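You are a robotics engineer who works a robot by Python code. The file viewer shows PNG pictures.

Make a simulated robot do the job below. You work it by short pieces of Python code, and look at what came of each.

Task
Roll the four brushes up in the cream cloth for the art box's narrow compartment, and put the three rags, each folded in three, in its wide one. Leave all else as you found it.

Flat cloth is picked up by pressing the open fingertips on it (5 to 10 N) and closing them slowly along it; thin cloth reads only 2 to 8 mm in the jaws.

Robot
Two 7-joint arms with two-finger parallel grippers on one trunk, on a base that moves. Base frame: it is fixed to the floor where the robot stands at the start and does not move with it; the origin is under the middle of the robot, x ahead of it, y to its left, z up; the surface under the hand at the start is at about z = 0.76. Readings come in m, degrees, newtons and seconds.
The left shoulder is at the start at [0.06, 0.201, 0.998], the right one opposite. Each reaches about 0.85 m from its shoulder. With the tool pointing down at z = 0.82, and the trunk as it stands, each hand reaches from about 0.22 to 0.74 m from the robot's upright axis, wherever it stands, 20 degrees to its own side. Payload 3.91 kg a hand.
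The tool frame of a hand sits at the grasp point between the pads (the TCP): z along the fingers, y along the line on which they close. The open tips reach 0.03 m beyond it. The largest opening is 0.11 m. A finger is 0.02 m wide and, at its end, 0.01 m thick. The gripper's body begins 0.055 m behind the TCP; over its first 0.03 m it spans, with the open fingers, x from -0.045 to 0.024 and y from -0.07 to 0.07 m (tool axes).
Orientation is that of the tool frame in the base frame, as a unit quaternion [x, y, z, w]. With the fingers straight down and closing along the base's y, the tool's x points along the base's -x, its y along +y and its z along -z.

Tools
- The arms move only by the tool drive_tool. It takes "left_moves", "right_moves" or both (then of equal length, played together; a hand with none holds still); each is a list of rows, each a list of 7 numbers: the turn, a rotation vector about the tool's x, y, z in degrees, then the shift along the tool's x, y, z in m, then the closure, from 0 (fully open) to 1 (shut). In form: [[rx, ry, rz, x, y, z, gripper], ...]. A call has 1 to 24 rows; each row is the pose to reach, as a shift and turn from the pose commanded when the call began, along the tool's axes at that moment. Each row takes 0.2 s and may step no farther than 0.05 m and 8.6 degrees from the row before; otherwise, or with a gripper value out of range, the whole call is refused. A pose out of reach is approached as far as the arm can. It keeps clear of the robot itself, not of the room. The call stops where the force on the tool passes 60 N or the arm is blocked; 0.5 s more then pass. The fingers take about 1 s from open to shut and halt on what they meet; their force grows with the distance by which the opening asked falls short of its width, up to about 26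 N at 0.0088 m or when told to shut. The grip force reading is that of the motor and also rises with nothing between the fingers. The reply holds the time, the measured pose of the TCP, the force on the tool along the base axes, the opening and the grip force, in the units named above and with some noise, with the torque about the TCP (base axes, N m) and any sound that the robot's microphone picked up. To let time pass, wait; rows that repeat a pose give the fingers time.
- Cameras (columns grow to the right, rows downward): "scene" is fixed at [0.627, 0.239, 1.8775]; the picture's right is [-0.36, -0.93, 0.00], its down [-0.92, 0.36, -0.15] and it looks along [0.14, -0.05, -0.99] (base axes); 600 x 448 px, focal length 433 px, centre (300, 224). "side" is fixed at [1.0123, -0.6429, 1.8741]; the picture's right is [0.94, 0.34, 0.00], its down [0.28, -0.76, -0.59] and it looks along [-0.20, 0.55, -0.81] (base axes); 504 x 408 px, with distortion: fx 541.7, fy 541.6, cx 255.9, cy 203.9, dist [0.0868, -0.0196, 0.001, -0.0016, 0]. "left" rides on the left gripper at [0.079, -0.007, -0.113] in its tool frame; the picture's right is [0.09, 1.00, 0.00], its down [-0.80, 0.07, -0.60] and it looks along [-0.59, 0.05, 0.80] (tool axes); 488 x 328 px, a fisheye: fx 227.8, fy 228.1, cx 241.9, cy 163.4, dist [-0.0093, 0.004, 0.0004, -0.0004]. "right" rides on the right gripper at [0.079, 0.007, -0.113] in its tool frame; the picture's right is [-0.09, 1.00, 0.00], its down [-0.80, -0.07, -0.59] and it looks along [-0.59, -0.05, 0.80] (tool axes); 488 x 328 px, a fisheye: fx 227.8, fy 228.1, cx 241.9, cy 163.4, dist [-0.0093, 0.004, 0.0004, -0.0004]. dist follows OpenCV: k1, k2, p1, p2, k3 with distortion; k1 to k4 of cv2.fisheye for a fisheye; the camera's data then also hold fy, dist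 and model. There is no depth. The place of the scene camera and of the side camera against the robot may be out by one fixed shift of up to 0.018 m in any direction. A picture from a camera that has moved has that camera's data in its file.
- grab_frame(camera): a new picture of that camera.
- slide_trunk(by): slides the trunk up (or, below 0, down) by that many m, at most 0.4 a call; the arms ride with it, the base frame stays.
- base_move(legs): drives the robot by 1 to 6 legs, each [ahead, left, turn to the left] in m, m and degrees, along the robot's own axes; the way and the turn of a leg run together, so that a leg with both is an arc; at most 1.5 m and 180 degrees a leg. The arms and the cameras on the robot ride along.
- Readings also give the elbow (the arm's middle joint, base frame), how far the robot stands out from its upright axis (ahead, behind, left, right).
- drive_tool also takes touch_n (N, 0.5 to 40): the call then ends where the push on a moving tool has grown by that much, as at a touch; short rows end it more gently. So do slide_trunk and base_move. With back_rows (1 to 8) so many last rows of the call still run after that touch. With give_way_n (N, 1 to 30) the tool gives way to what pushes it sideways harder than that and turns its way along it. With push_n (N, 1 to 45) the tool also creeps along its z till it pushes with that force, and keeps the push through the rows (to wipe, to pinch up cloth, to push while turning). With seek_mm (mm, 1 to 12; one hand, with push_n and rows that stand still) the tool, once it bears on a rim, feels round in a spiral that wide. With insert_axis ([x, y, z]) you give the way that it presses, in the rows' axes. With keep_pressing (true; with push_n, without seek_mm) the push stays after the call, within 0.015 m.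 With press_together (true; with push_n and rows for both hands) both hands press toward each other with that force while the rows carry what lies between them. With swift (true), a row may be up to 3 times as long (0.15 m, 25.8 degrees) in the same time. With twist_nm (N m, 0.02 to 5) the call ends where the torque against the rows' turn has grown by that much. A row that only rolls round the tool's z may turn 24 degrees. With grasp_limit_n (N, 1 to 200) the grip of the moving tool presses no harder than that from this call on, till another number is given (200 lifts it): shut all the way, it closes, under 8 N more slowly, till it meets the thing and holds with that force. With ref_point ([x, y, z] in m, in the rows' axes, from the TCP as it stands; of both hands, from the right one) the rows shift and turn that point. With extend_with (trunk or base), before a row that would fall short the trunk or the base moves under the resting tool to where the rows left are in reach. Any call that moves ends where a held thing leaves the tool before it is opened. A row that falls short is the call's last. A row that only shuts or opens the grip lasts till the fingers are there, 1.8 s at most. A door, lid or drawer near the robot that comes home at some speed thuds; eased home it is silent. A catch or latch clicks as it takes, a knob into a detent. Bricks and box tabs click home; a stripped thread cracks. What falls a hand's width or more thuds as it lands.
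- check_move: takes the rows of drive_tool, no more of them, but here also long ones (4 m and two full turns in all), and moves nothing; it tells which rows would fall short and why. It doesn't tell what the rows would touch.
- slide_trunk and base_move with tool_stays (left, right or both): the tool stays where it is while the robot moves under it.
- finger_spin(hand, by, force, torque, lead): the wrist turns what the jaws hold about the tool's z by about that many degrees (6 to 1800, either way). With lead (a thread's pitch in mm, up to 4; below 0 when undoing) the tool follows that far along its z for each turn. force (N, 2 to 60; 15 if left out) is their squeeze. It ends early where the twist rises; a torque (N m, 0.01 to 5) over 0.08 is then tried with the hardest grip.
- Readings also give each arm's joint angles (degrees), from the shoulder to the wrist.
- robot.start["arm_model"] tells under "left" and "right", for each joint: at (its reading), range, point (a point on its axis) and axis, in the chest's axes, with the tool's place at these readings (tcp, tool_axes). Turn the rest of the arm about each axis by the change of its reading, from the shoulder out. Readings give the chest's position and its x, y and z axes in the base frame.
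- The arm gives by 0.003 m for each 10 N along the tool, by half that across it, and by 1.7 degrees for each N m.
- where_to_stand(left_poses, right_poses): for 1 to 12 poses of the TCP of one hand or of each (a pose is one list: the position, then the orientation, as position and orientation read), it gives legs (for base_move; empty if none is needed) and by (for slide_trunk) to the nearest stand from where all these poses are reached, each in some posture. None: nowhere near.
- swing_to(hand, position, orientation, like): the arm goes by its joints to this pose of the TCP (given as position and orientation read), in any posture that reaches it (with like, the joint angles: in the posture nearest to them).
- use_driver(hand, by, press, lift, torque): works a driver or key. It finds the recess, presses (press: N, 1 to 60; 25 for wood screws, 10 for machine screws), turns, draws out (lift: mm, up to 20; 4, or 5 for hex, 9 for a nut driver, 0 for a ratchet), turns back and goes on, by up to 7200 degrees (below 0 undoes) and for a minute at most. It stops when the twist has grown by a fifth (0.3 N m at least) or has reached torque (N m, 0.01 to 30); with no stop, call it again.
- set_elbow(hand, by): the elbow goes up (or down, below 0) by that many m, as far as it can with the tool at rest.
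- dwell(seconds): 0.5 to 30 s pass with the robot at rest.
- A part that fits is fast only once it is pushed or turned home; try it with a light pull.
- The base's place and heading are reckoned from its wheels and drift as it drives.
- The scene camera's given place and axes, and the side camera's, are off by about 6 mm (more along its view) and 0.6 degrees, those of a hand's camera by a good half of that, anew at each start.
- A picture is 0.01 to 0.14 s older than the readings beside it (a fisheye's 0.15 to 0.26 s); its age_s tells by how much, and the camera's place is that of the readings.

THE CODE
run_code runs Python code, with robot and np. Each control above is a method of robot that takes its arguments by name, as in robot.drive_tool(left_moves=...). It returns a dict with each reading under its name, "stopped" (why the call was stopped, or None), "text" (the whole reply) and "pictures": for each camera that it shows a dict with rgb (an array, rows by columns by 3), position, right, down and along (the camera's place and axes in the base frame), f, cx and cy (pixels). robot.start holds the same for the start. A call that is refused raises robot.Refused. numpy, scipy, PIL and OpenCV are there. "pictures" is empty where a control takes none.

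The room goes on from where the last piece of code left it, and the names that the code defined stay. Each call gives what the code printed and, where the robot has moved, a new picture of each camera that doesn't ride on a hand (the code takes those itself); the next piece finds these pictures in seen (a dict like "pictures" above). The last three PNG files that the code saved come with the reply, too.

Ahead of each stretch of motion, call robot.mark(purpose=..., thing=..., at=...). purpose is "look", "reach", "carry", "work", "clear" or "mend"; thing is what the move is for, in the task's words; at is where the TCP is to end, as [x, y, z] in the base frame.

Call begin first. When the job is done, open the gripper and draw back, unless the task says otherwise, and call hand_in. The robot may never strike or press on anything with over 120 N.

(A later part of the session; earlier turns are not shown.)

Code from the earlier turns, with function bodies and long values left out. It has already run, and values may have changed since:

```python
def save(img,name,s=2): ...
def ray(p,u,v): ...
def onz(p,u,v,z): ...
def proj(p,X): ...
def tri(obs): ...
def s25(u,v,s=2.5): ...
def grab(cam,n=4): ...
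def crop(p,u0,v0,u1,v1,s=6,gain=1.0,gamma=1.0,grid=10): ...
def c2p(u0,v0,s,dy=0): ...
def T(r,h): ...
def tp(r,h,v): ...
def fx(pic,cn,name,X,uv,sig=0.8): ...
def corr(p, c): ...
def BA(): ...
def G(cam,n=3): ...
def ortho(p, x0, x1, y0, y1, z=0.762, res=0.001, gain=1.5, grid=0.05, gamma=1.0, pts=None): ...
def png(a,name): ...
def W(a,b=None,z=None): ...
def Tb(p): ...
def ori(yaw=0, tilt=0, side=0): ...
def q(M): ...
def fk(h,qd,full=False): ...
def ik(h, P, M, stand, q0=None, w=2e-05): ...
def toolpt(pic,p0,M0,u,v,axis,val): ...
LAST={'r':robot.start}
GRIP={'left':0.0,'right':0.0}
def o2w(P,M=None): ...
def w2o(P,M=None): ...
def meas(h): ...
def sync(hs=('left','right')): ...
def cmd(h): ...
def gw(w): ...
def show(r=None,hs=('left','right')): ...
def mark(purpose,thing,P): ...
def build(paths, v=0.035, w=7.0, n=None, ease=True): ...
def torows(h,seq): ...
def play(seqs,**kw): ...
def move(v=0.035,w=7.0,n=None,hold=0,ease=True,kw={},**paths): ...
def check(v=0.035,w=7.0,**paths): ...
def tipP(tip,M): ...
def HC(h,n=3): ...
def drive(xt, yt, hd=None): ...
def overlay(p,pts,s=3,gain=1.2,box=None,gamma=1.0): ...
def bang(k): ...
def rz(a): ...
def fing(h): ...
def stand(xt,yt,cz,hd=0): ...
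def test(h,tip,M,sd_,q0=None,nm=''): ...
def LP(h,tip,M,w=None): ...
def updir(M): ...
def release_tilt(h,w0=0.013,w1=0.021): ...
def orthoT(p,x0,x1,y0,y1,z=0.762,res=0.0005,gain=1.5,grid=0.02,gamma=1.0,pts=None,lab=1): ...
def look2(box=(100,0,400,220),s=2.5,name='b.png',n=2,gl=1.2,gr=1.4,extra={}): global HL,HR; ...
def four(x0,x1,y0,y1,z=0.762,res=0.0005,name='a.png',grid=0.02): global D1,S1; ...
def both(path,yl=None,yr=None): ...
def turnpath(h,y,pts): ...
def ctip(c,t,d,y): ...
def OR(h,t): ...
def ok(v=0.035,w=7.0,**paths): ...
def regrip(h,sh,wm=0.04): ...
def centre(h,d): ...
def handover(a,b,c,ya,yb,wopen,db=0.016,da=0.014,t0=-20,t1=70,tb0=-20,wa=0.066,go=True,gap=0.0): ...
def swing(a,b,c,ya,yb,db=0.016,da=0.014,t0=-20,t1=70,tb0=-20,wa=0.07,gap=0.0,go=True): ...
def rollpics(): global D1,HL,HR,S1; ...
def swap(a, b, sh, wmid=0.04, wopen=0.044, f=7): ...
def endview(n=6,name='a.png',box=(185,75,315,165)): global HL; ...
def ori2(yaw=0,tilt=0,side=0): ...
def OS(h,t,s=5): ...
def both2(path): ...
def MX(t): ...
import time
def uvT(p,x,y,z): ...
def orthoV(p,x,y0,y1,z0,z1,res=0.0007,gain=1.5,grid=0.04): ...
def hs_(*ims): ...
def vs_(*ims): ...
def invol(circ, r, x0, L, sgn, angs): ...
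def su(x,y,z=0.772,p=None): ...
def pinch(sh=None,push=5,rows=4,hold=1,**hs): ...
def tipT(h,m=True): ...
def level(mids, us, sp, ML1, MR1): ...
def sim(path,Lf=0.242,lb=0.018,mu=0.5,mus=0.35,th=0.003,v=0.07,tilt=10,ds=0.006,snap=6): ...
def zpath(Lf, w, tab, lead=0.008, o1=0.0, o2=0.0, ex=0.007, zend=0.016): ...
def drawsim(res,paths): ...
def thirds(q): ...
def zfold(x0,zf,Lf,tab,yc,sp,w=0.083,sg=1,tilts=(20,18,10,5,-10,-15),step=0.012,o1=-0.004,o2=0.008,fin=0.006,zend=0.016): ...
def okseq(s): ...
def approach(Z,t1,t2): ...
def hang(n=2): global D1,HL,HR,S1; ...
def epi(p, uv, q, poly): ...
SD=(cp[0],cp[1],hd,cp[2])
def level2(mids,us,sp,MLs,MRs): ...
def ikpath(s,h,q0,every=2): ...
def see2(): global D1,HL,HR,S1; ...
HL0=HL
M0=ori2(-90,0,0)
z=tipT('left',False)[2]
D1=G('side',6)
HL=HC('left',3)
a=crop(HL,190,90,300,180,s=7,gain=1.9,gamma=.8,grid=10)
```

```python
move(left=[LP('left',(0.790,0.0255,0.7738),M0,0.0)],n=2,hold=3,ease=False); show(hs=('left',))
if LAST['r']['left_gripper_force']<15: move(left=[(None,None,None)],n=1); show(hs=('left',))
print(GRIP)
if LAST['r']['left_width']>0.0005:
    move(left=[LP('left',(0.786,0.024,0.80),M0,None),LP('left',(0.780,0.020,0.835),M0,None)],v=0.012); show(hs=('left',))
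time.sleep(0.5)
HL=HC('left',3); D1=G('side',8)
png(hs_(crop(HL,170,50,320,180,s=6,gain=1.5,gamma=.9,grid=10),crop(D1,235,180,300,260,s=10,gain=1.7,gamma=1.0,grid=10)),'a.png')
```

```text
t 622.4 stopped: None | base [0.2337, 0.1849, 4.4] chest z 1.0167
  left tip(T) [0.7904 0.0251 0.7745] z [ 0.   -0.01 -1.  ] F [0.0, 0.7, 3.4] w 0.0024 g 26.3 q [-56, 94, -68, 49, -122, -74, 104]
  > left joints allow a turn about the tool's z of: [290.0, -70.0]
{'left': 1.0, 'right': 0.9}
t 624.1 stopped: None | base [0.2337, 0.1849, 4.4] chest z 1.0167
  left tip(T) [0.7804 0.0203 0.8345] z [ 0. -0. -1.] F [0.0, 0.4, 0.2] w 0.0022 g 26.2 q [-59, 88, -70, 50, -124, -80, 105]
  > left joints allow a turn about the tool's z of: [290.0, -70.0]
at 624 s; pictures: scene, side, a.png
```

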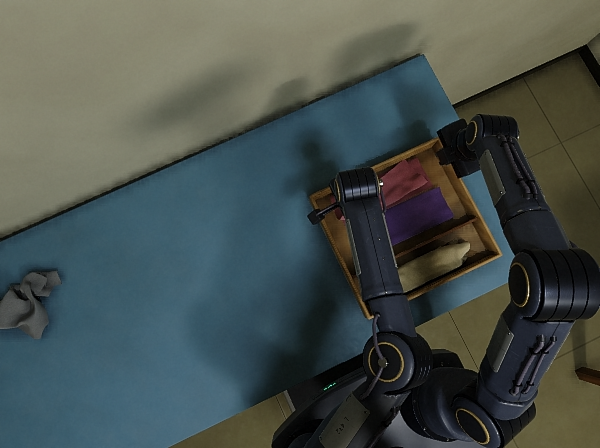

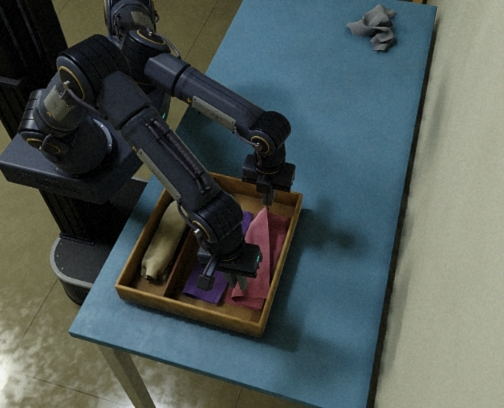

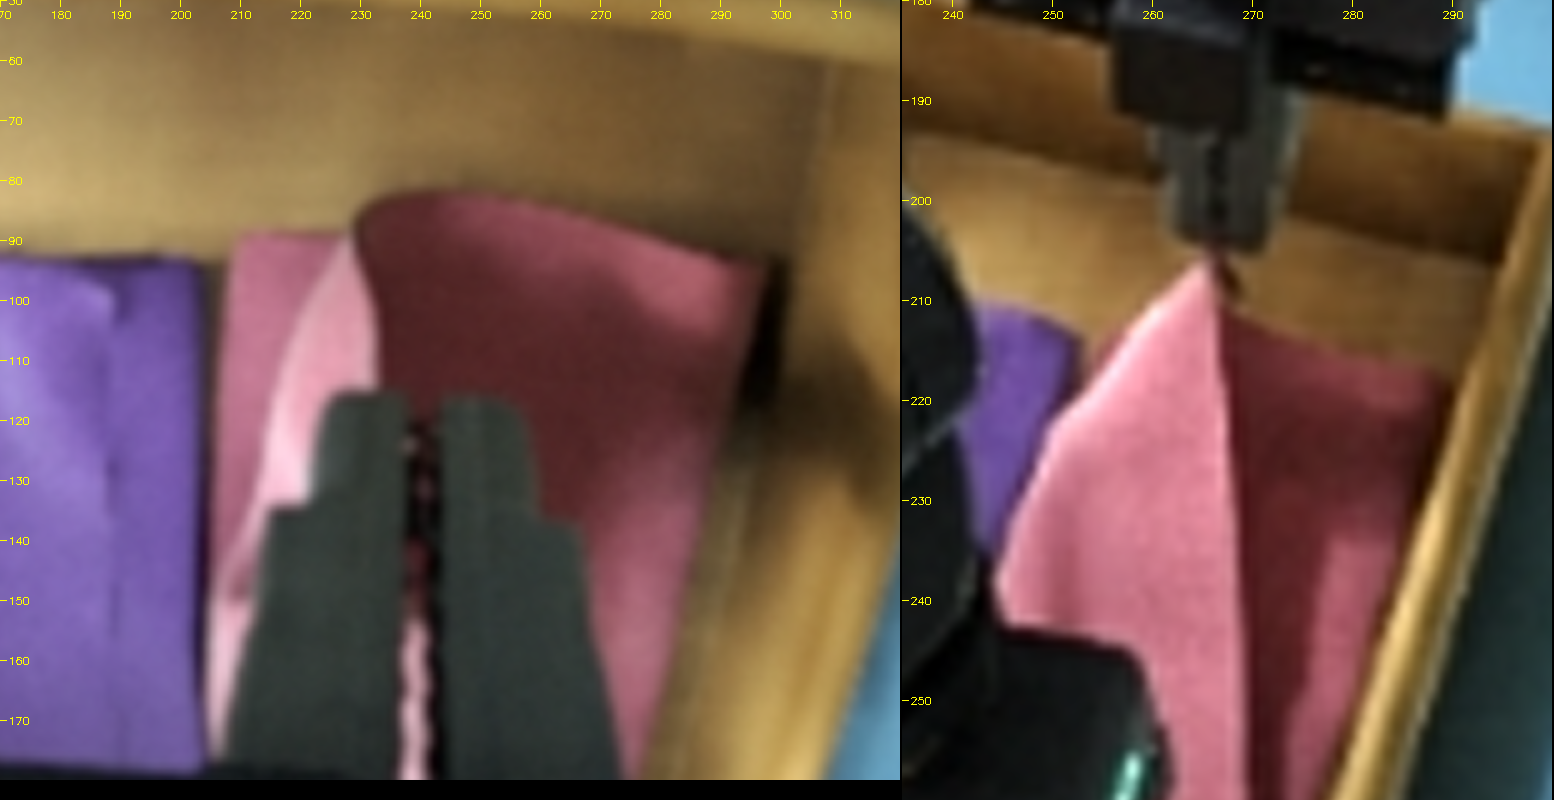

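```python
mark('mend','pink rag',W(0.82,0.03,0.808))
pl=[LP('left',(0.802,0.024,0.815),ori2(-90,0,0),None),LP('left',(0.817,0.028,0.794),ori2(-90,2,0),None),LP('left',(0.823,0.030,0.779),ori2(-90,5,0),None)]
if ok(left=pl,v=0.011):
    move(left=pl,v=0.011); show(hs=('left',))
    HL=HC('left',2); png(crop(HL,130,70,320,180,s=5,gain=1.6,gamma=.9,grid=10),'b.png')
    move(left=[LP('left',(0.8225,0.0305,0.779),ori2(-90,5,0),0.011)],n=1,hold=2)
    move(left=[LP('left',(0.820,0.036,0.80),ori2(-90,7,0),None),LP('left',(0.80,0.06,0.86),ori2(-90,10,0),None)],v=[0.012,0.03]); show(hs=('left',))
time.sleep(0.6)
HL=HC('left',3); D1=G('side',8)
png(np.hstack([orthoT(p,0.63,0.86,-0.28,0.08,z=0.776,gain=1.6,res=0.00045,grid=0.02) for p in(HL,D1)]),'a.png')
png(crop(D1,205,190,305,325,s=6,gain=1.7,gamma=1.0,grid=10),'c.png')
```

```text
8 rows: every row is in reach
t 626.3 stopped: None | base [0.2337, 0.1849, 4.4] chest z 1.0167
  left tip(T) [0.8236 0.0303 0.7782] z [ 0.09 -0.01 -1.  ] F [-0.2, 0.5, 0.7] w 0.0022 g 26.4 q [-54, 94, -70, 46, -123, -71, 104]
  > left joints allow a turn about the tool's z of: [290.0, -70.0]
t 629.2 stopped: None | base [0.2337, 0.1849, 4.4] chest z 1.0167
  left tip(T) [0.7997 0.0604 0.8593] z [ 0.17 -0.01 -0.98] F [0.2, 0.7, 0.5] w 0.0111 g 0.2 q [-64, 84, -73, 64, -124, -68, 96]
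  > left joints allow a turn about the tool's z of: [280.0, -80.0]
at 629 s; pictures: scene, side, b.png, a.png, c.png
```

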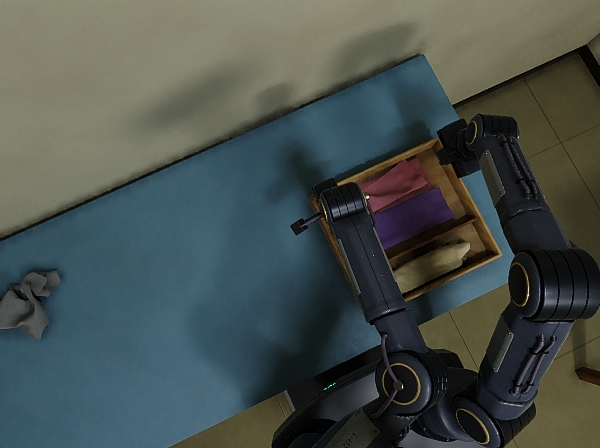

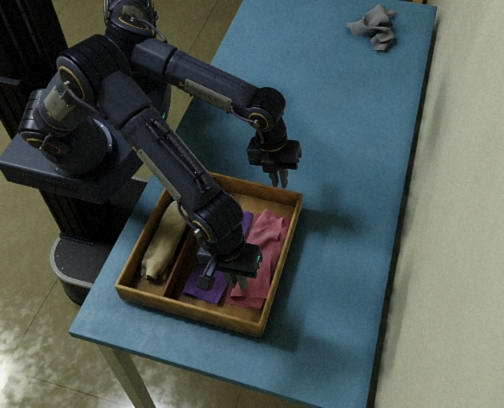

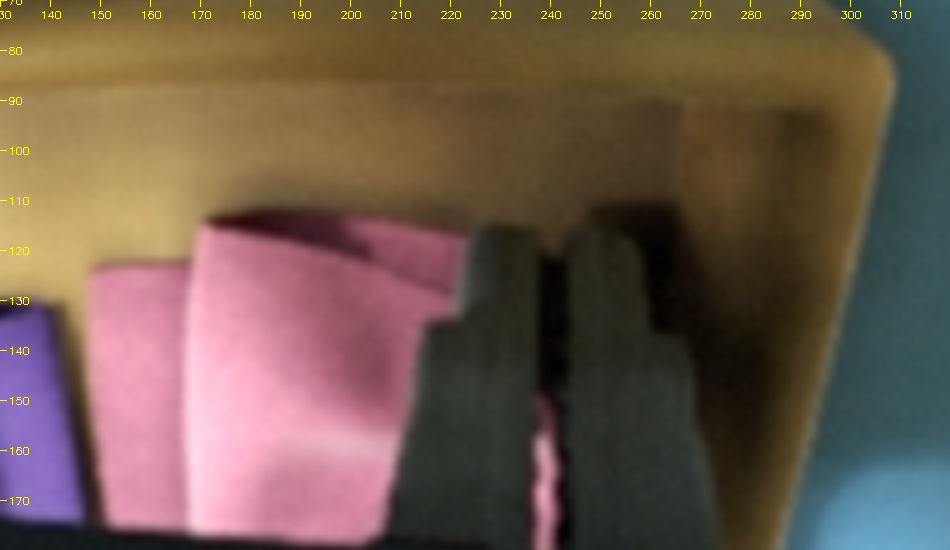

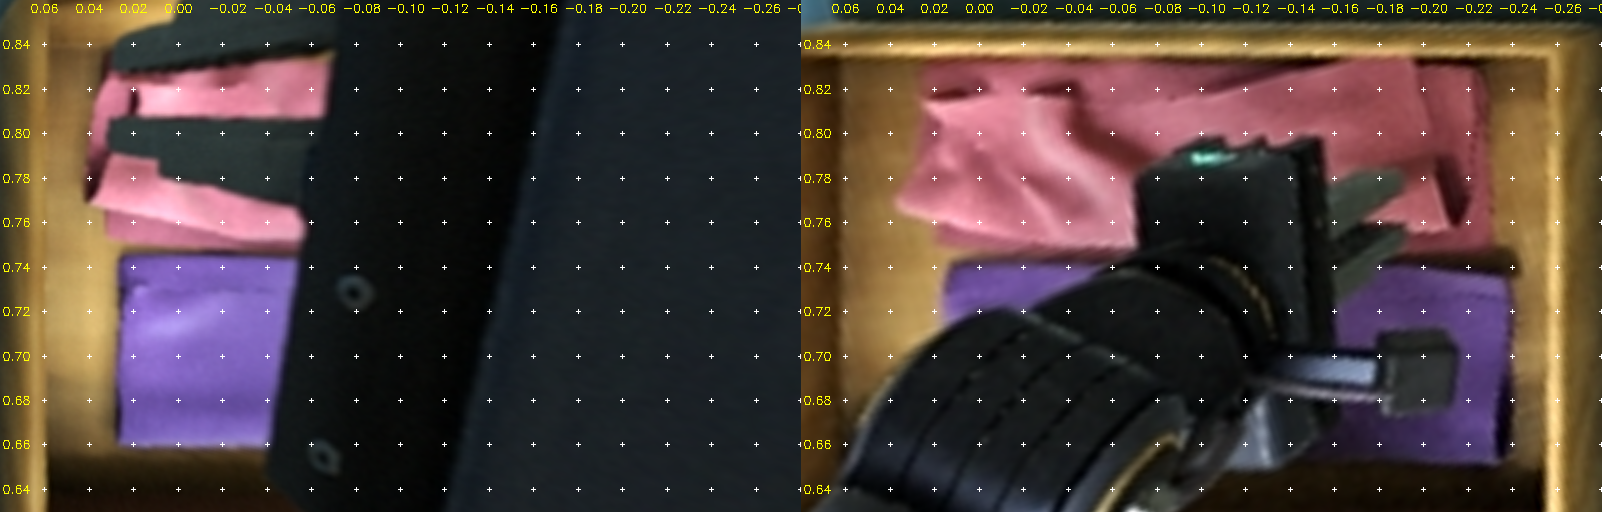

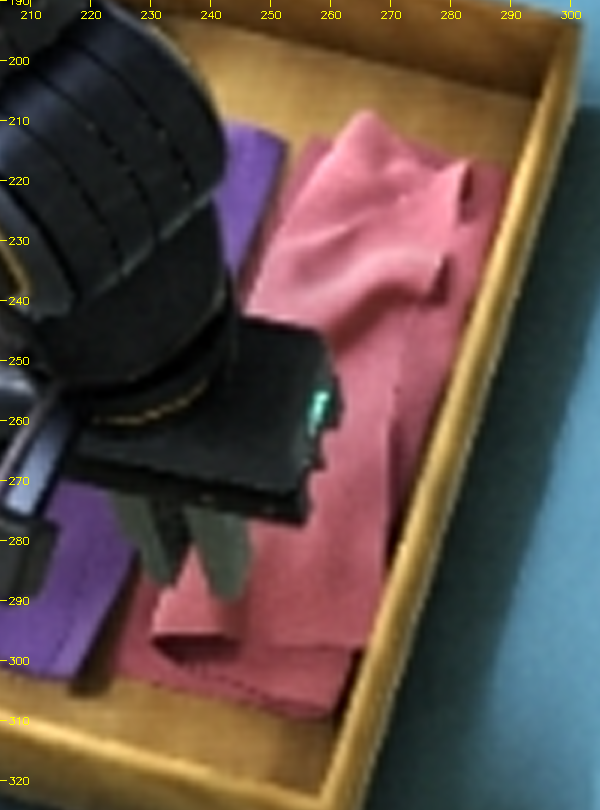

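```python
S1=G('scene',12); D1=G('side',12)
png(hs_(crop(S1,0,255,75,350,s=9,gain=2.0,gamma=0.9,grid=10),crop(D1,338,0,408,60,s=13,gain=1.5,gamma=1.0,grid=10)),'a.png')
png(np.hstack([orthoT(p,0.78,1.02,0.68,1.0,z=0.768,gain=g,res=0.0004,grid=0.02) for p,g in((S1,2.0),(D1,1.5))]),'b.png')
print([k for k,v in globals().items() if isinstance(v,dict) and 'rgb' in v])
```

```text
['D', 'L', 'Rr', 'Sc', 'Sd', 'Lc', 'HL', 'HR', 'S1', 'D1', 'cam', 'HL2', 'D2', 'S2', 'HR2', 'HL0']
at 629 s; pictures: a.png, b.png
```

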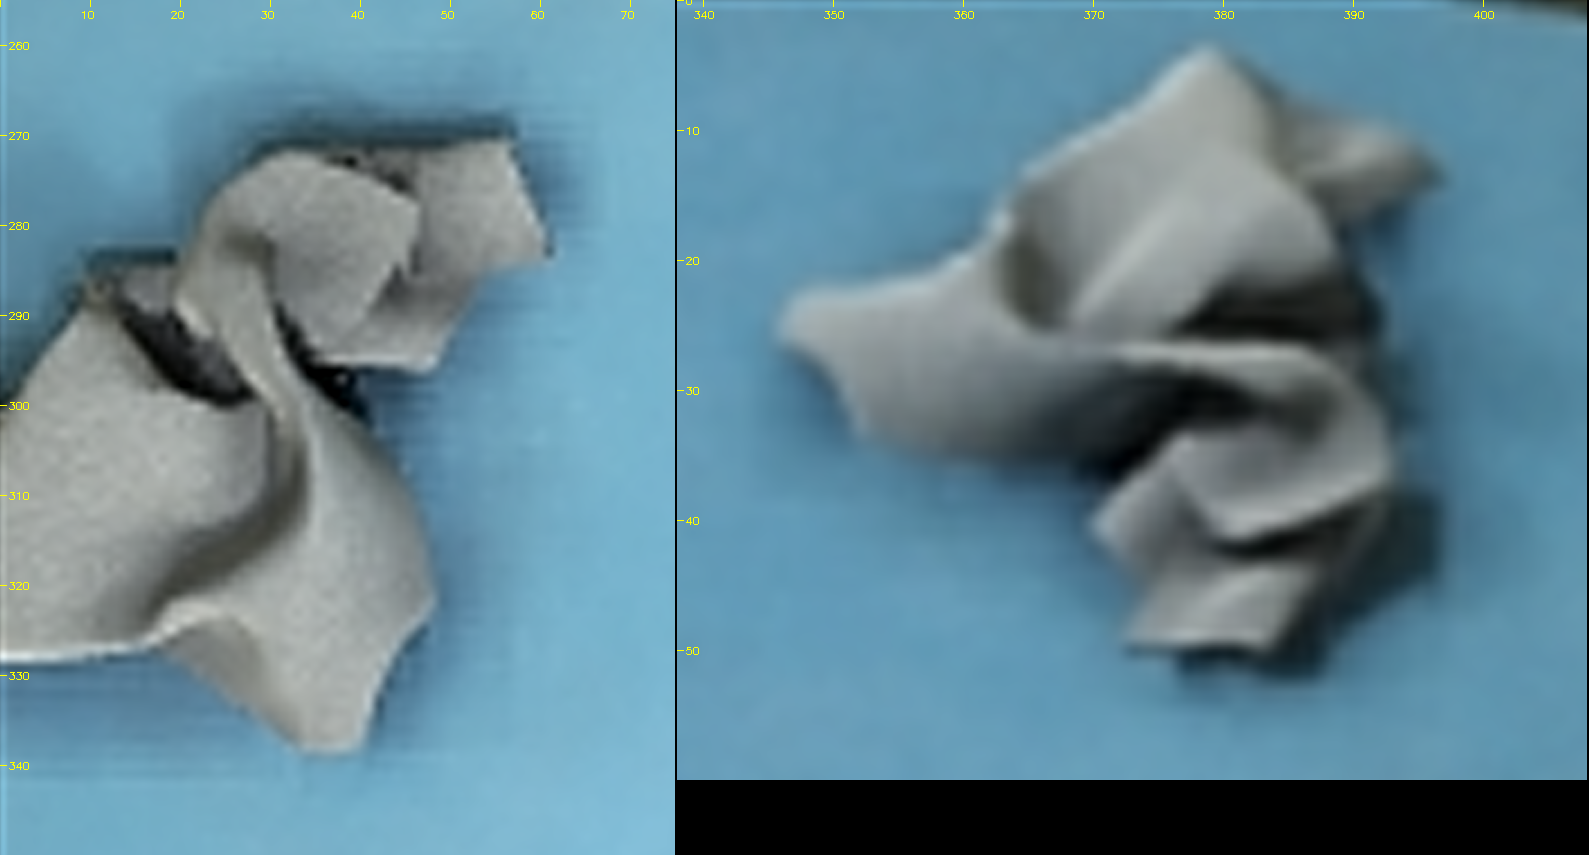

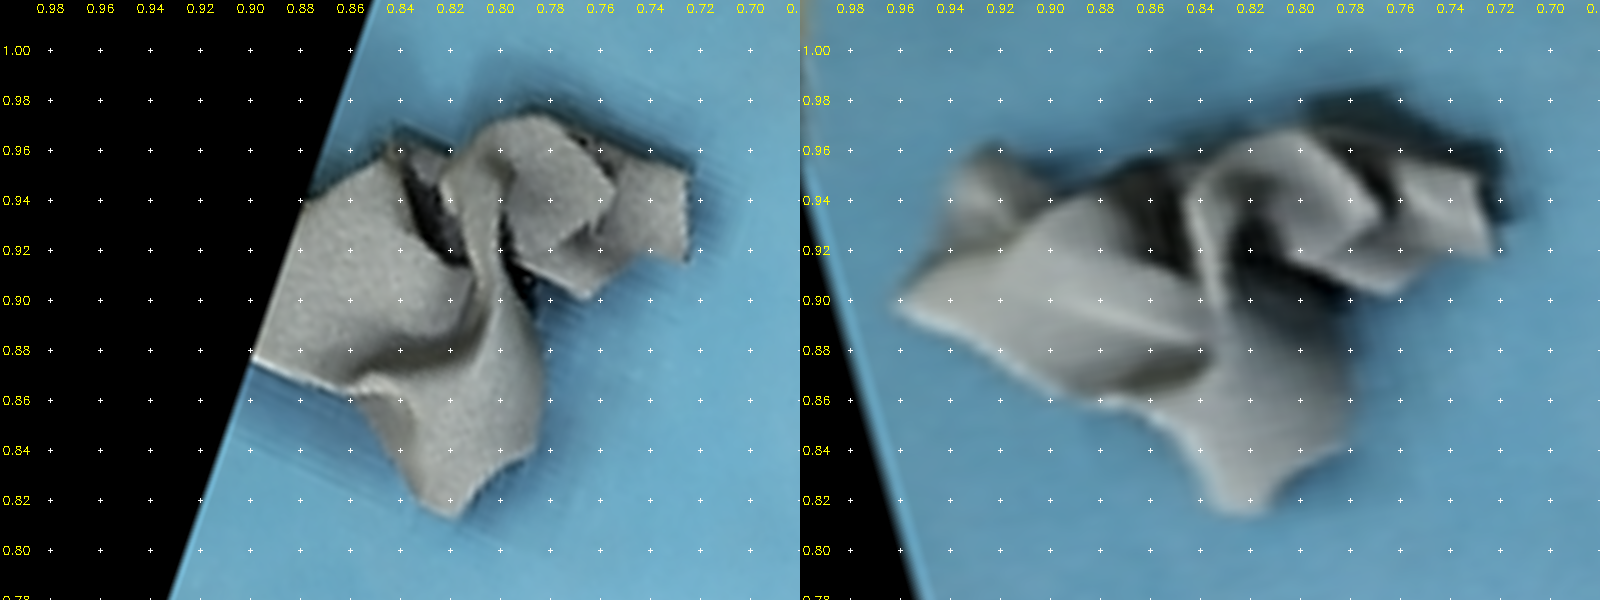

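```python
Mv=rz(25)@ori2(-90,27,0)
mark('reach','grey rag',W(0.90,0.71,0.89))
pl=[LP('left',(0.80,0.22,0.90),rz(6)@ori2(-90,14,0),0.02),LP('left',(0.86,0.55,0.90),rz(18)@ori2(-90,22,0),0.03),LP('left',(0.905,0.715,0.865),Mv,0.035)]
if ok(left=pl,v=0.045):
    move(left=pl,v=0.045); show(hs=('left',))
time.sleep(0.5)
HL=HC('left',4)
png(crop(HL,90,0,390,200,s=5,gain=1.3,gamma=1.0,grid=20),'a.png')
```

```text
16 rows: every row is in reach
t 633.4 stopped: None | base [0.2337, 0.1849, 4.4] chest z 1.0164
  left tip(T) [0.9057 0.7145 0.8601] z [ 0.41  0.18 -0.89] F [0.3, 0.3, 0.5] w 0.0343 g 0.0 q [3, 66, -74, 51, -116, -54, 58]
  > left joints allow a turn about the tool's z of: [240.0, -110.0]
at 633 s; pictures: scene, side, a.png
```

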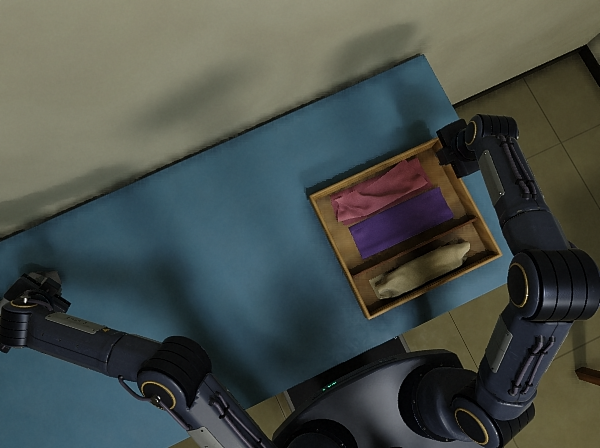

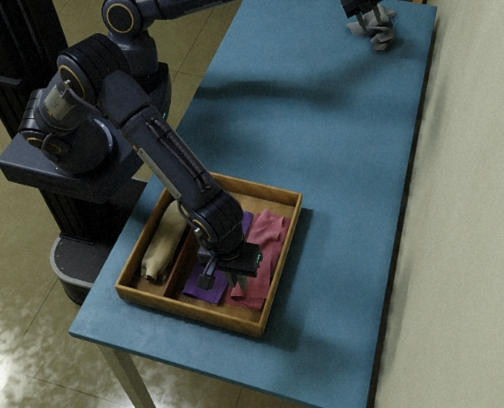

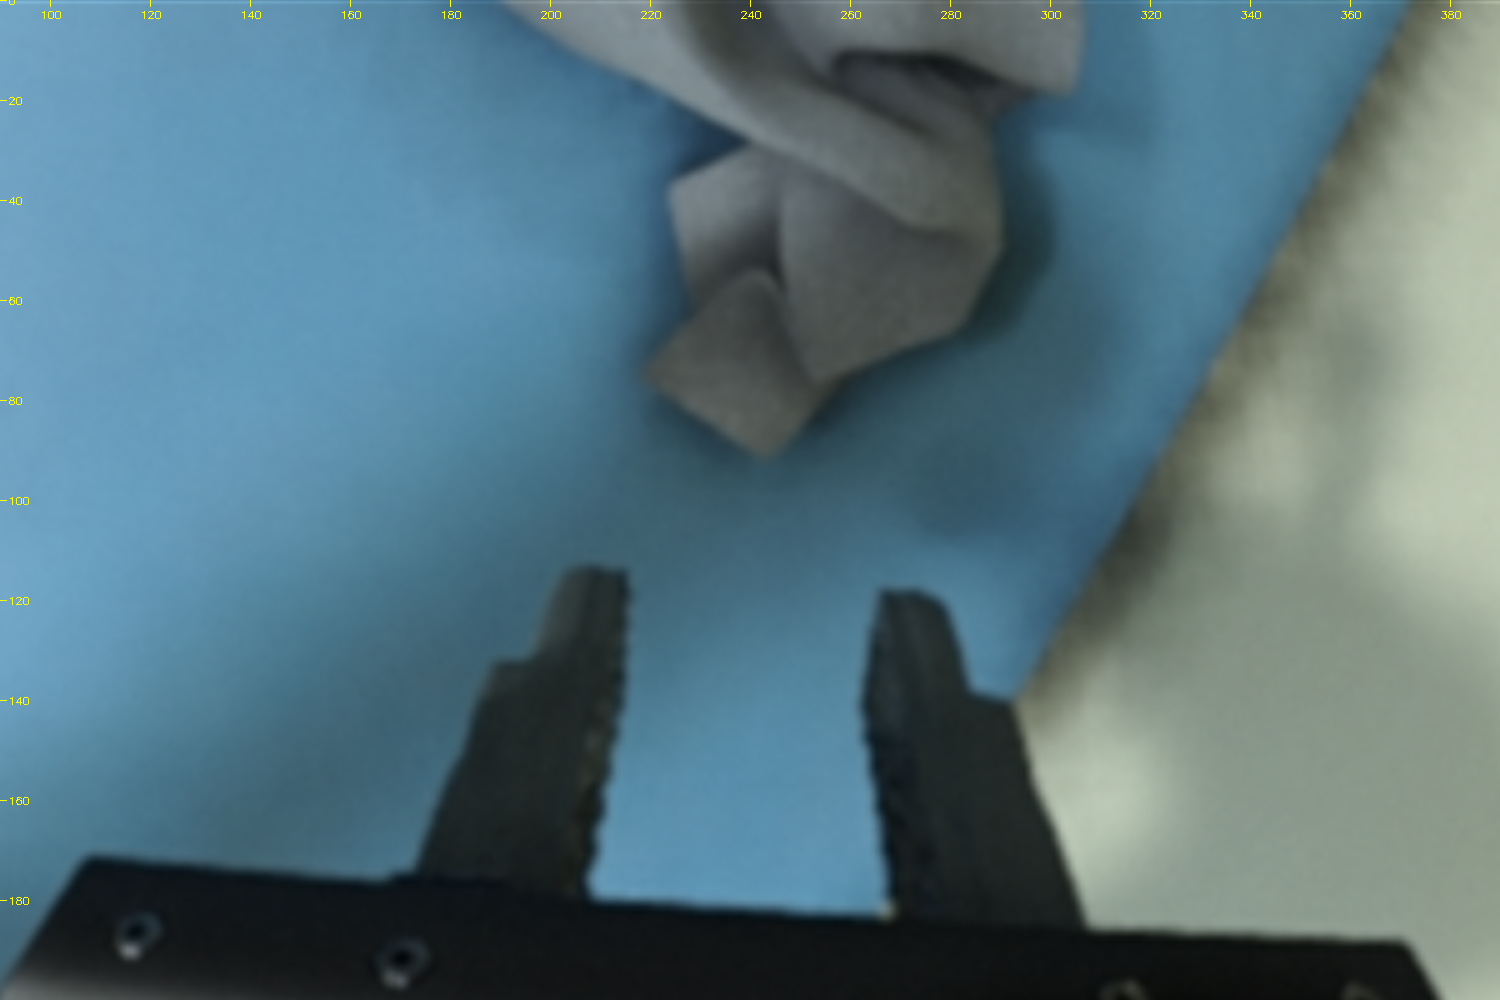

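```python
HL=HC('left',10); HLg=HL; S1g,D1g=S1,D1
png(hs_(crop(HL,210,15,305,100,s=9,gain=2.2,gamma=1.1,grid=10),crop(S1g,15,262,68,305,s=13,gain=1.9,gamma=1.3,grid=10)),'a.png')
for nm,ob in (('A',[(HL,218.5,75),(S1g,61,283.5),(D1g,372,50)]),('B',[(HL,243,92),(S1g,56.5,270.5),(D1g,383.5,50)]),('C',[(HL,223.5,37),(S1g,48,296),(D1g,369.5,40)]),('D',[(HL,254,76),(S1g,46.5,278),(D1g,380,41.5)]),('E',[(HL,241,54),(S1g,49,286),(D1g,378,44)]),
   ('N',[(S1g,39.5,338.5),(D1g,345.5,25.5)]),('N2',[(S1g,33,338),(D1g,348,22.5)]),('N3',[(S1g,48,322),(D1g,352,33.5)])):
    X,e=tri(ob); print(nm,Tb(X).round(4),e)
```

```text
A [0.9186 0.7327 0.7586] [0.004, 0.002, 0.0026]
B [0.9516 0.727  0.7695] [0.003, 0.0027, 0.0009]
C [0.9023 0.7718 0.763 ] [0.0038, 0.0031, 0.0019]
D [0.9389 0.7474 0.7862] [0.0072, 0.0024, 0.0056]
E [0.9293 0.7638 0.7599] [0.0057, 0.0059, 0.0003]
N [0.813  0.8213 0.7647] [0.0002, 0.0002]
N2 [0.8192 0.8316 0.7703] [0.0006, 0.0006]
N3 [0.8413 0.7898 0.7628] [0.0004, 0.0004]
at 633 s; pictures: a.png
```

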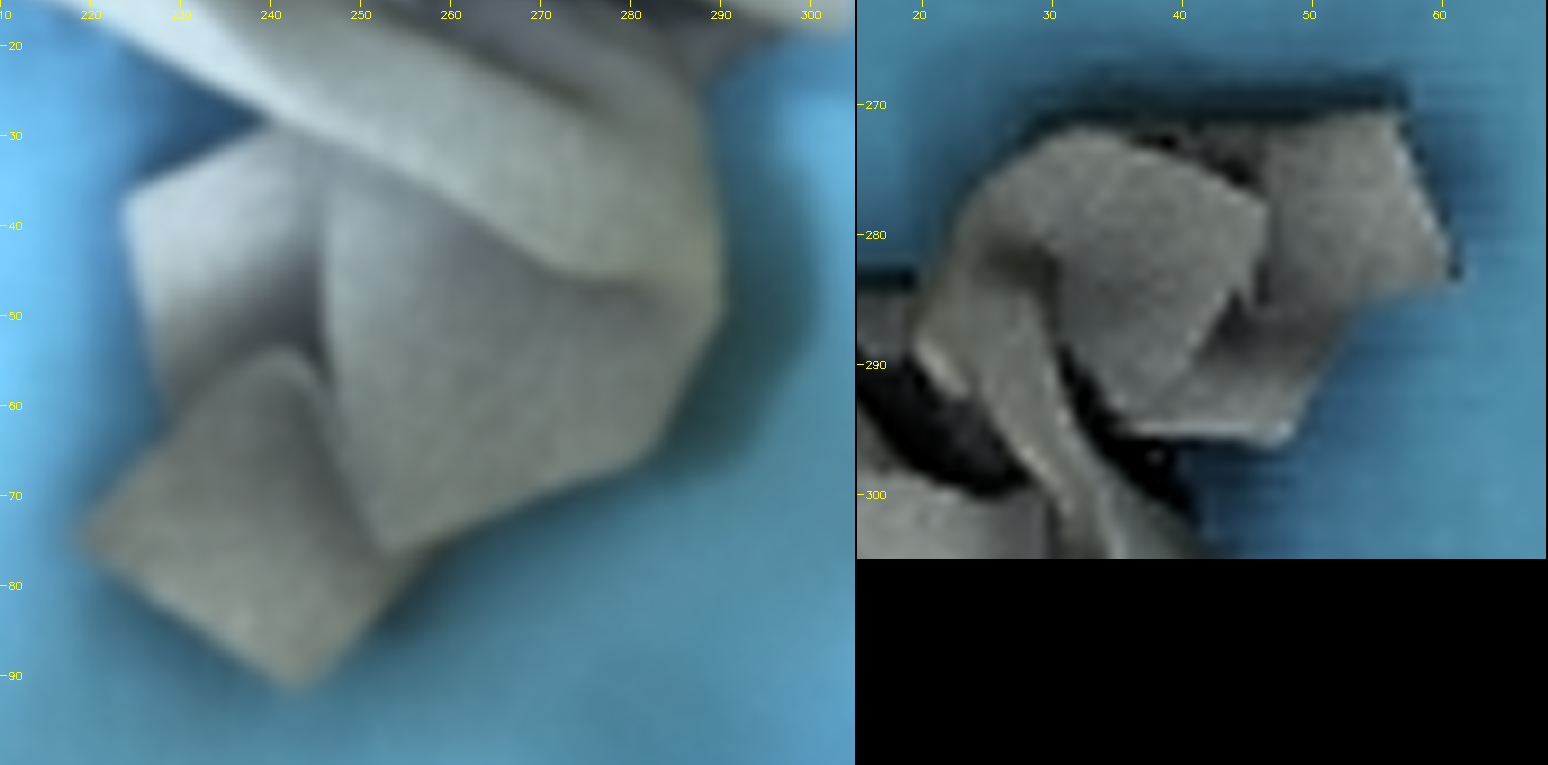

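```python
for z in (0.7615,0.766): print(Tb(onz(HLg,218.3,75,z)).round(4),Tb(onz(S1g,61,283.5,z)).round(4),Tb(onz(D1g,372,50,z)).round(4))
print('B',Tb(onz(HLg,243,92,0.773)).round(4),'edge2',Tb(onz(HLg,229,62,0.763)).round(4))
A=Tb(onz(HLg,218.3,75,0.762))
Mg=rz(3)@ori2(0,23,4)
tip=A+np.array([0.0155,0.005,0]); tip[2]=0.765
hov=tip-0.03*Tb(Mg[:,2])
mark('reach','grey rag',W(*tip)-0.03*Mg[:,2])
ok(left=[LP('left',tuple(hov),Mg,0.022),LP('left',tuple(tip),Mg,0.022)],v=0.02)
test('left',tuple(tip),Mg,SD,LAST['r']['left_joint angles'])
```

```text
[0.9207 0.7349 0.7615] [0.9171 0.7291 0.7615] [0.9163 0.728  0.7615]
[0.9185 0.7352 0.766 ] [0.9159 0.7269 0.766 ] [0.9165 0.7221 0.766 ]
B [0.9521 0.7292 0.773 ] edge2 [0.9245 0.7528 0.763 ]
13 rows: every row is in reach
 left [  25.   80.  -74.   15. -112.  -62.  140.] err 0.0001 elbow [0.61 0.52 1.02] wrist [0.85 0.72 0.98]
at 633 s; pictures: scene, side
```

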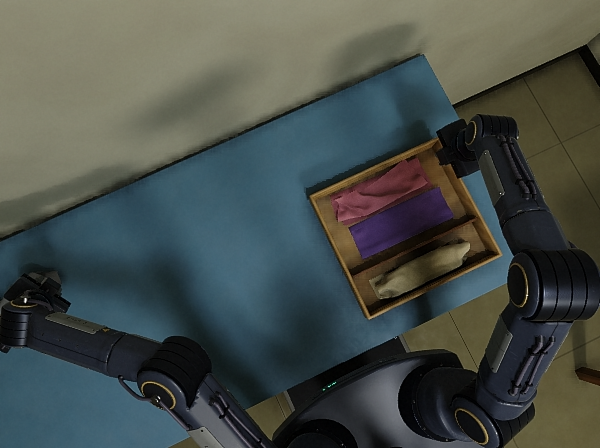

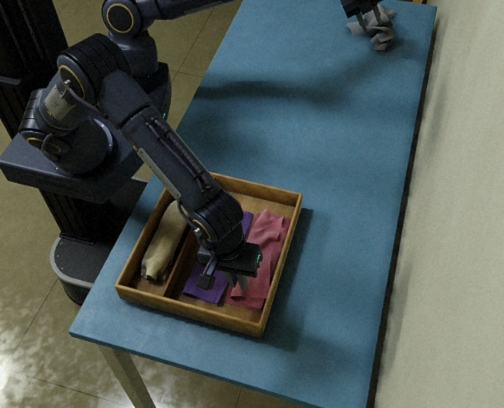

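```python
Mg=rz(2)@ori2(0,25,4)
tip=np.array([0.9355,0.7375,0.765]); hov=tip-0.028*Tb(Mg[:,2])
p=[LP('left',(0.912,0.728,0.825),rz(-15)@ori2(0,25,10),0.024),LP('left',tuple(hov),Mg,0.021)]
if ok(left=p,v=0.02): move(left=p,v=0.02); show(hs=('left',))
time.sleep(0.4)
HL=HC('left',6)
F={}
for nm,dx,dy in (('a',.01,.0105),('b',-.01,.0105),('c',.01,-.0105),('d',-.01,-.0105)): F[nm]=W(*tip)+Mg@np.array([dx,dy,0])
F['A']=W(*A)
png(overlay(HL,F,box=(170,50,330,190),s=7,gain=1.9),'a.png')
```

```text
12 rows: every row is in reach
t 636.2 stopped: None | base [0.2337, 0.1849, 4.4] chest z 1.0165
  left tip(T) [0.9253 0.7344 0.7847] z [ 0.42  0.08 -0.9 ] F [0.3, 0.3, 0.6] w 0.0216 g 0.0 q [17, 76, -74, 33, -107, -59, 128]
  > left joints allow a turn about the tool's z of: [310.0, -40.0]
at 636 s; pictures: scene, side, a.png
```

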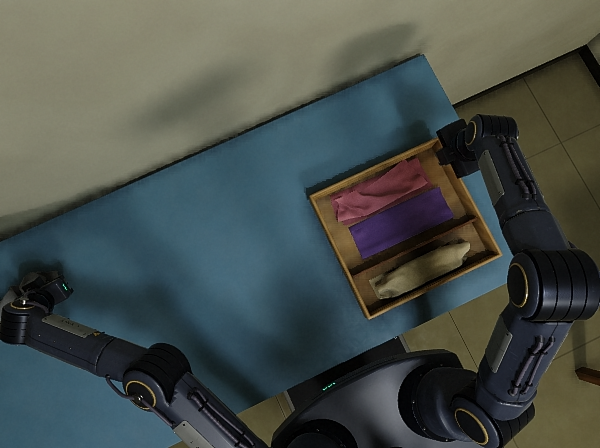

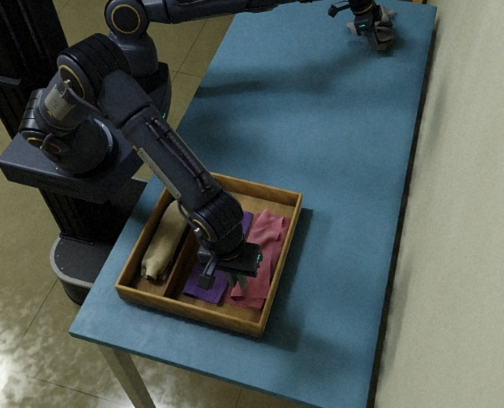

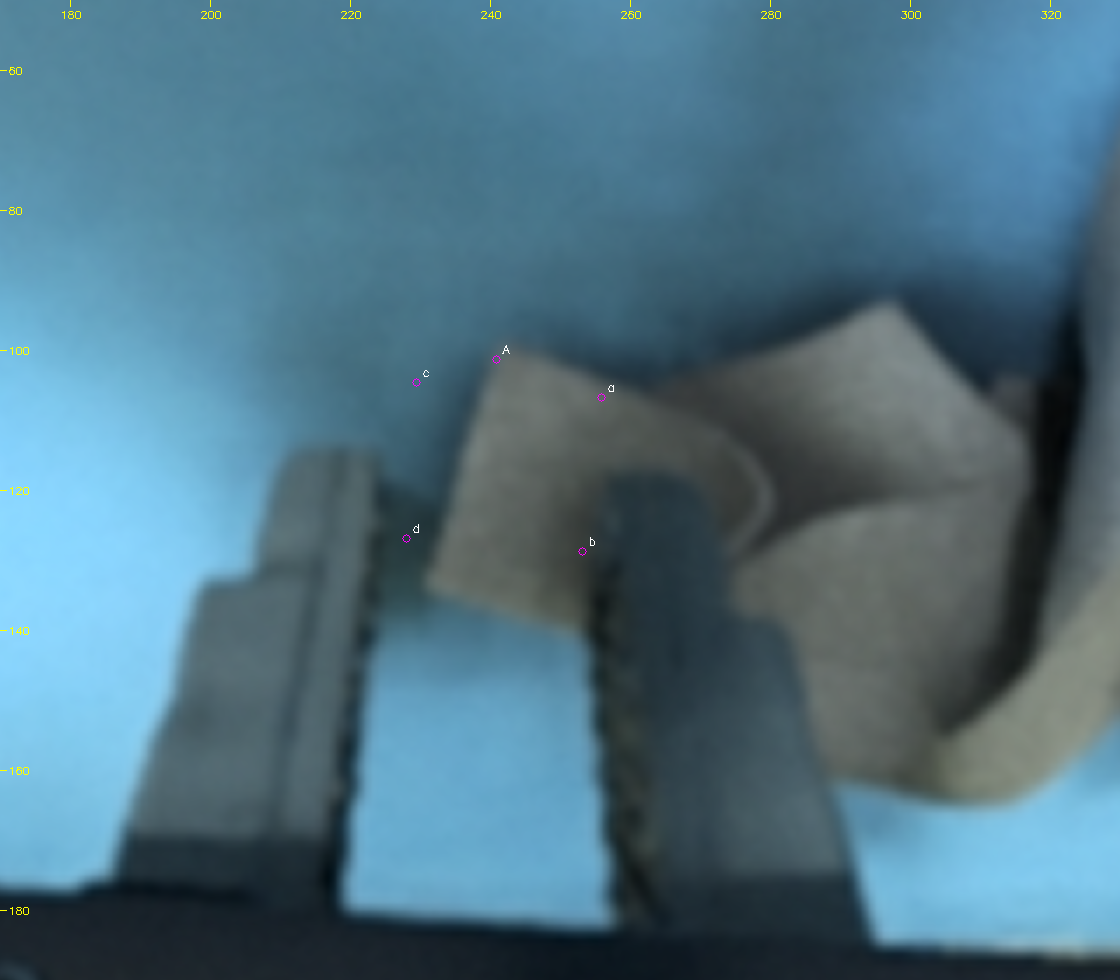

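```python
X,e=tri([(HL,241.5,99),(HLg,218.3,75)]); print(Tb(X),e); X,e=tri([(HL,230.5,133),(HLg,243,92)]); print(Tb(X),e)
A2=Tb(onz(HL,241.5,99,0.7615)); print(A2)
tip=A2+np.array([0.018,0.003,0]); tip[2]=0.7640
mark('reach','grey rag',W(*tip)-0.03*Mg[:,2])
r=pinch(left=tuple(tip),sh={'left':(0,0)},rows=6,push=6,hold=3)
HL=HC('left',3); png(crop(HL,170,50,330,190,s=6,gain=1.9,gamma=1.0,grid=10),'a.png')
```

```text
[0.92187574 0.73513085 0.75849131] [0.0006, 0.0006]
[0.95480165 0.72947964 0.76826143] [0.0009, 0.0009]
[0.91841987 0.73513982 0.7615    ]
down {'left': ([0.9359, 0.7383, 0.7654], [0.0, 0.5, 1.3])} None
t 640.0 stopped: None | base [0.2337, 0.1849, 4.4] chest z 1.0165
  left tip(T) [0.9374 0.7396 0.7657] z [ 0.43  0.08 -0.9 ] F [0.5, 1.8, 6.0] w 0.0016 g 17.7 q [22, 79, -74, 24, -107, -59, 133]
  > left joints allow a turn about the tool's z of: [310.0, -40.0]
at 640 s; pictures: scene, side, a.png
```

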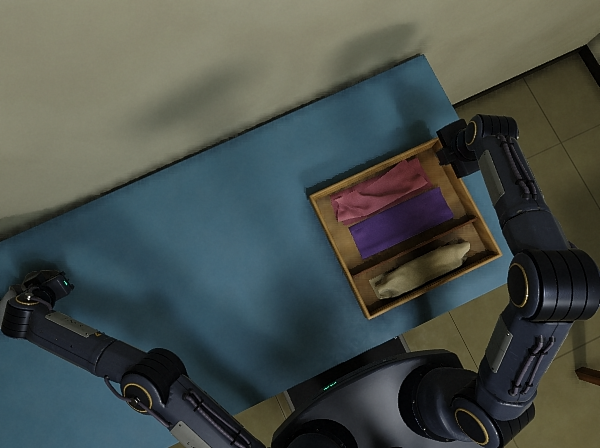

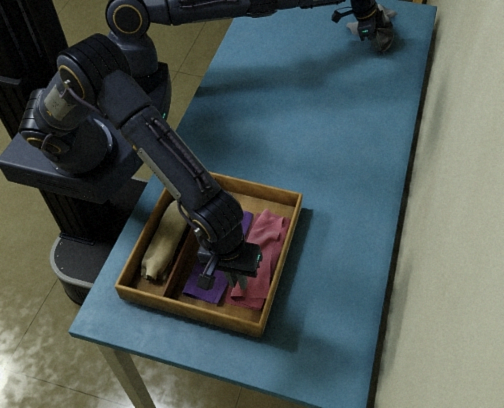

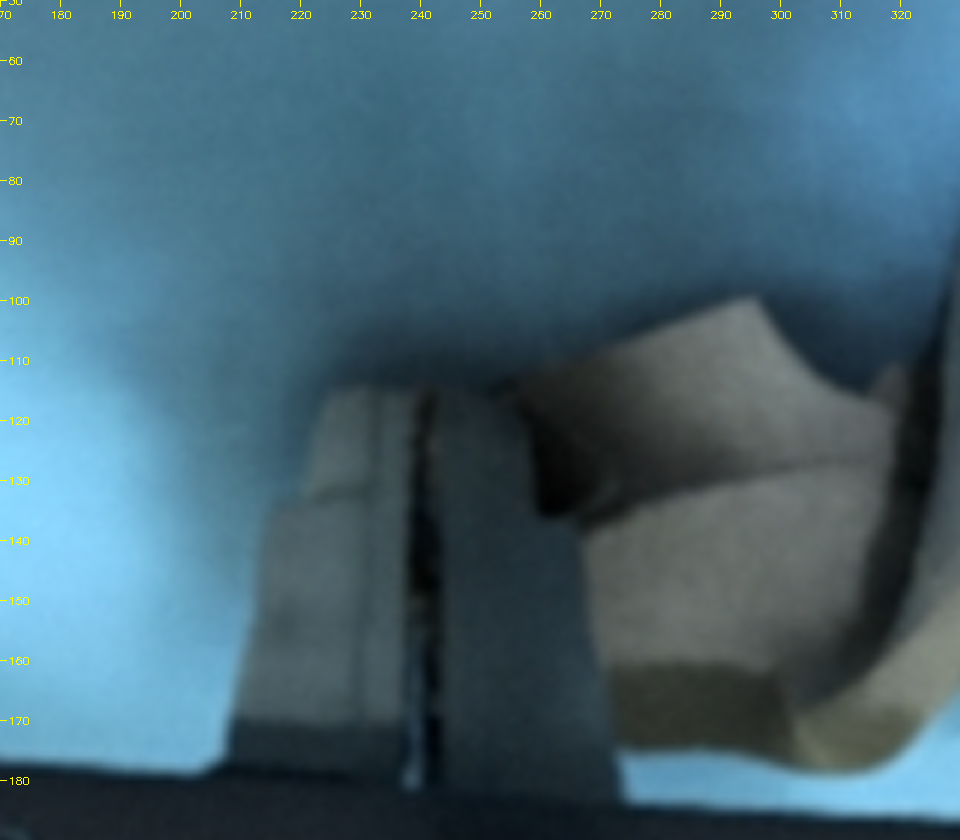

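```python
mark('carry','grey rag',W(0.79,0.30,1.166))
t=tipT('left')
move(left=[LP('left',(t[0]-0.008,t[1]-0.002,0.80),Mg,None)],v=0.015); show(hs=('left',))
if LAST['r']['left_width']>0.0008:
    Mh=rz(40)@ori2(-90,30,0); Ma=rz(52)@ori2(0,55,0)
    pl=[LP('left',(0.905,0.72,0.93),rz(-5)@ori2(0,26,6),None),LP('left',(0.86,0.60,1.09),rz(65)@ori2(-90,28,0),None),LP('left',(0.815,0.43,1.14),rz(48)@ori2(-90,30,0),None),LP('left',(0.80,0.31,1.14),Mh,None)]
    pr=[LP('right',(0.77,-0.19,0.92),ori2(85,12,8),0.016),LP('right',(0.74,-0.06,0.97),rz(70)@ori2(0,30,0),0.024),LP('right',(0.72,0.07,0.985),rz(58)@ori2(0,48,0),0.032),LP('right',(0.725,0.165,0.985),Ma,0.036)]
    if ok(left=pl,right=pr,v=[0.04,0.04,0.035,0.018]):
        move(left=pl,right=pr,v=[0.04,0.04,0.035,0.018]); show(); sync()
        hang()
```

```text
t 641.3 stopped: None | base [0.2337, 0.1849, 4.4] chest z 1.0164
  left tip(T) [0.9294 0.737  0.7964] z [ 0.42  0.08 -0.9 ] F [-0.2, 0.9, 0.5] w 0.0016 g 18.0 q [18, 75, -74, 30, -107, -60, 131]
  > left joints allow a turn about the tool's z of: [310.0, -40.0]
22 rows: every row is in reach
t 647.0 stopped: None | base [0.2337, 0.1849, 4.4] chest z 1.0169
  left tip(T) [0.8011 0.3105 1.1393] z [ 0.38  0.32 -0.87] F [-0.1, 0.5, 0.2] w 0.0016 g 18.5 q [-67, 66, -107, 69, -140, -81, 112]
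  right tip(T) [0.7244 0.1635 0.985 ] z [ 0.5   0.65 -0.58] F [0.2, 0.7, -0.3] w 0.037 g 0.0 q [-20, 18, -7, 121, 82, 18, -119]
  > left joints allow a turn about the tool's z of: [290.0, -70.0]
  > right joints allow a turn about the tool's z of: [290.0, -50.0]
at 650 s; pictures: scene, side, b.png, a.png
```

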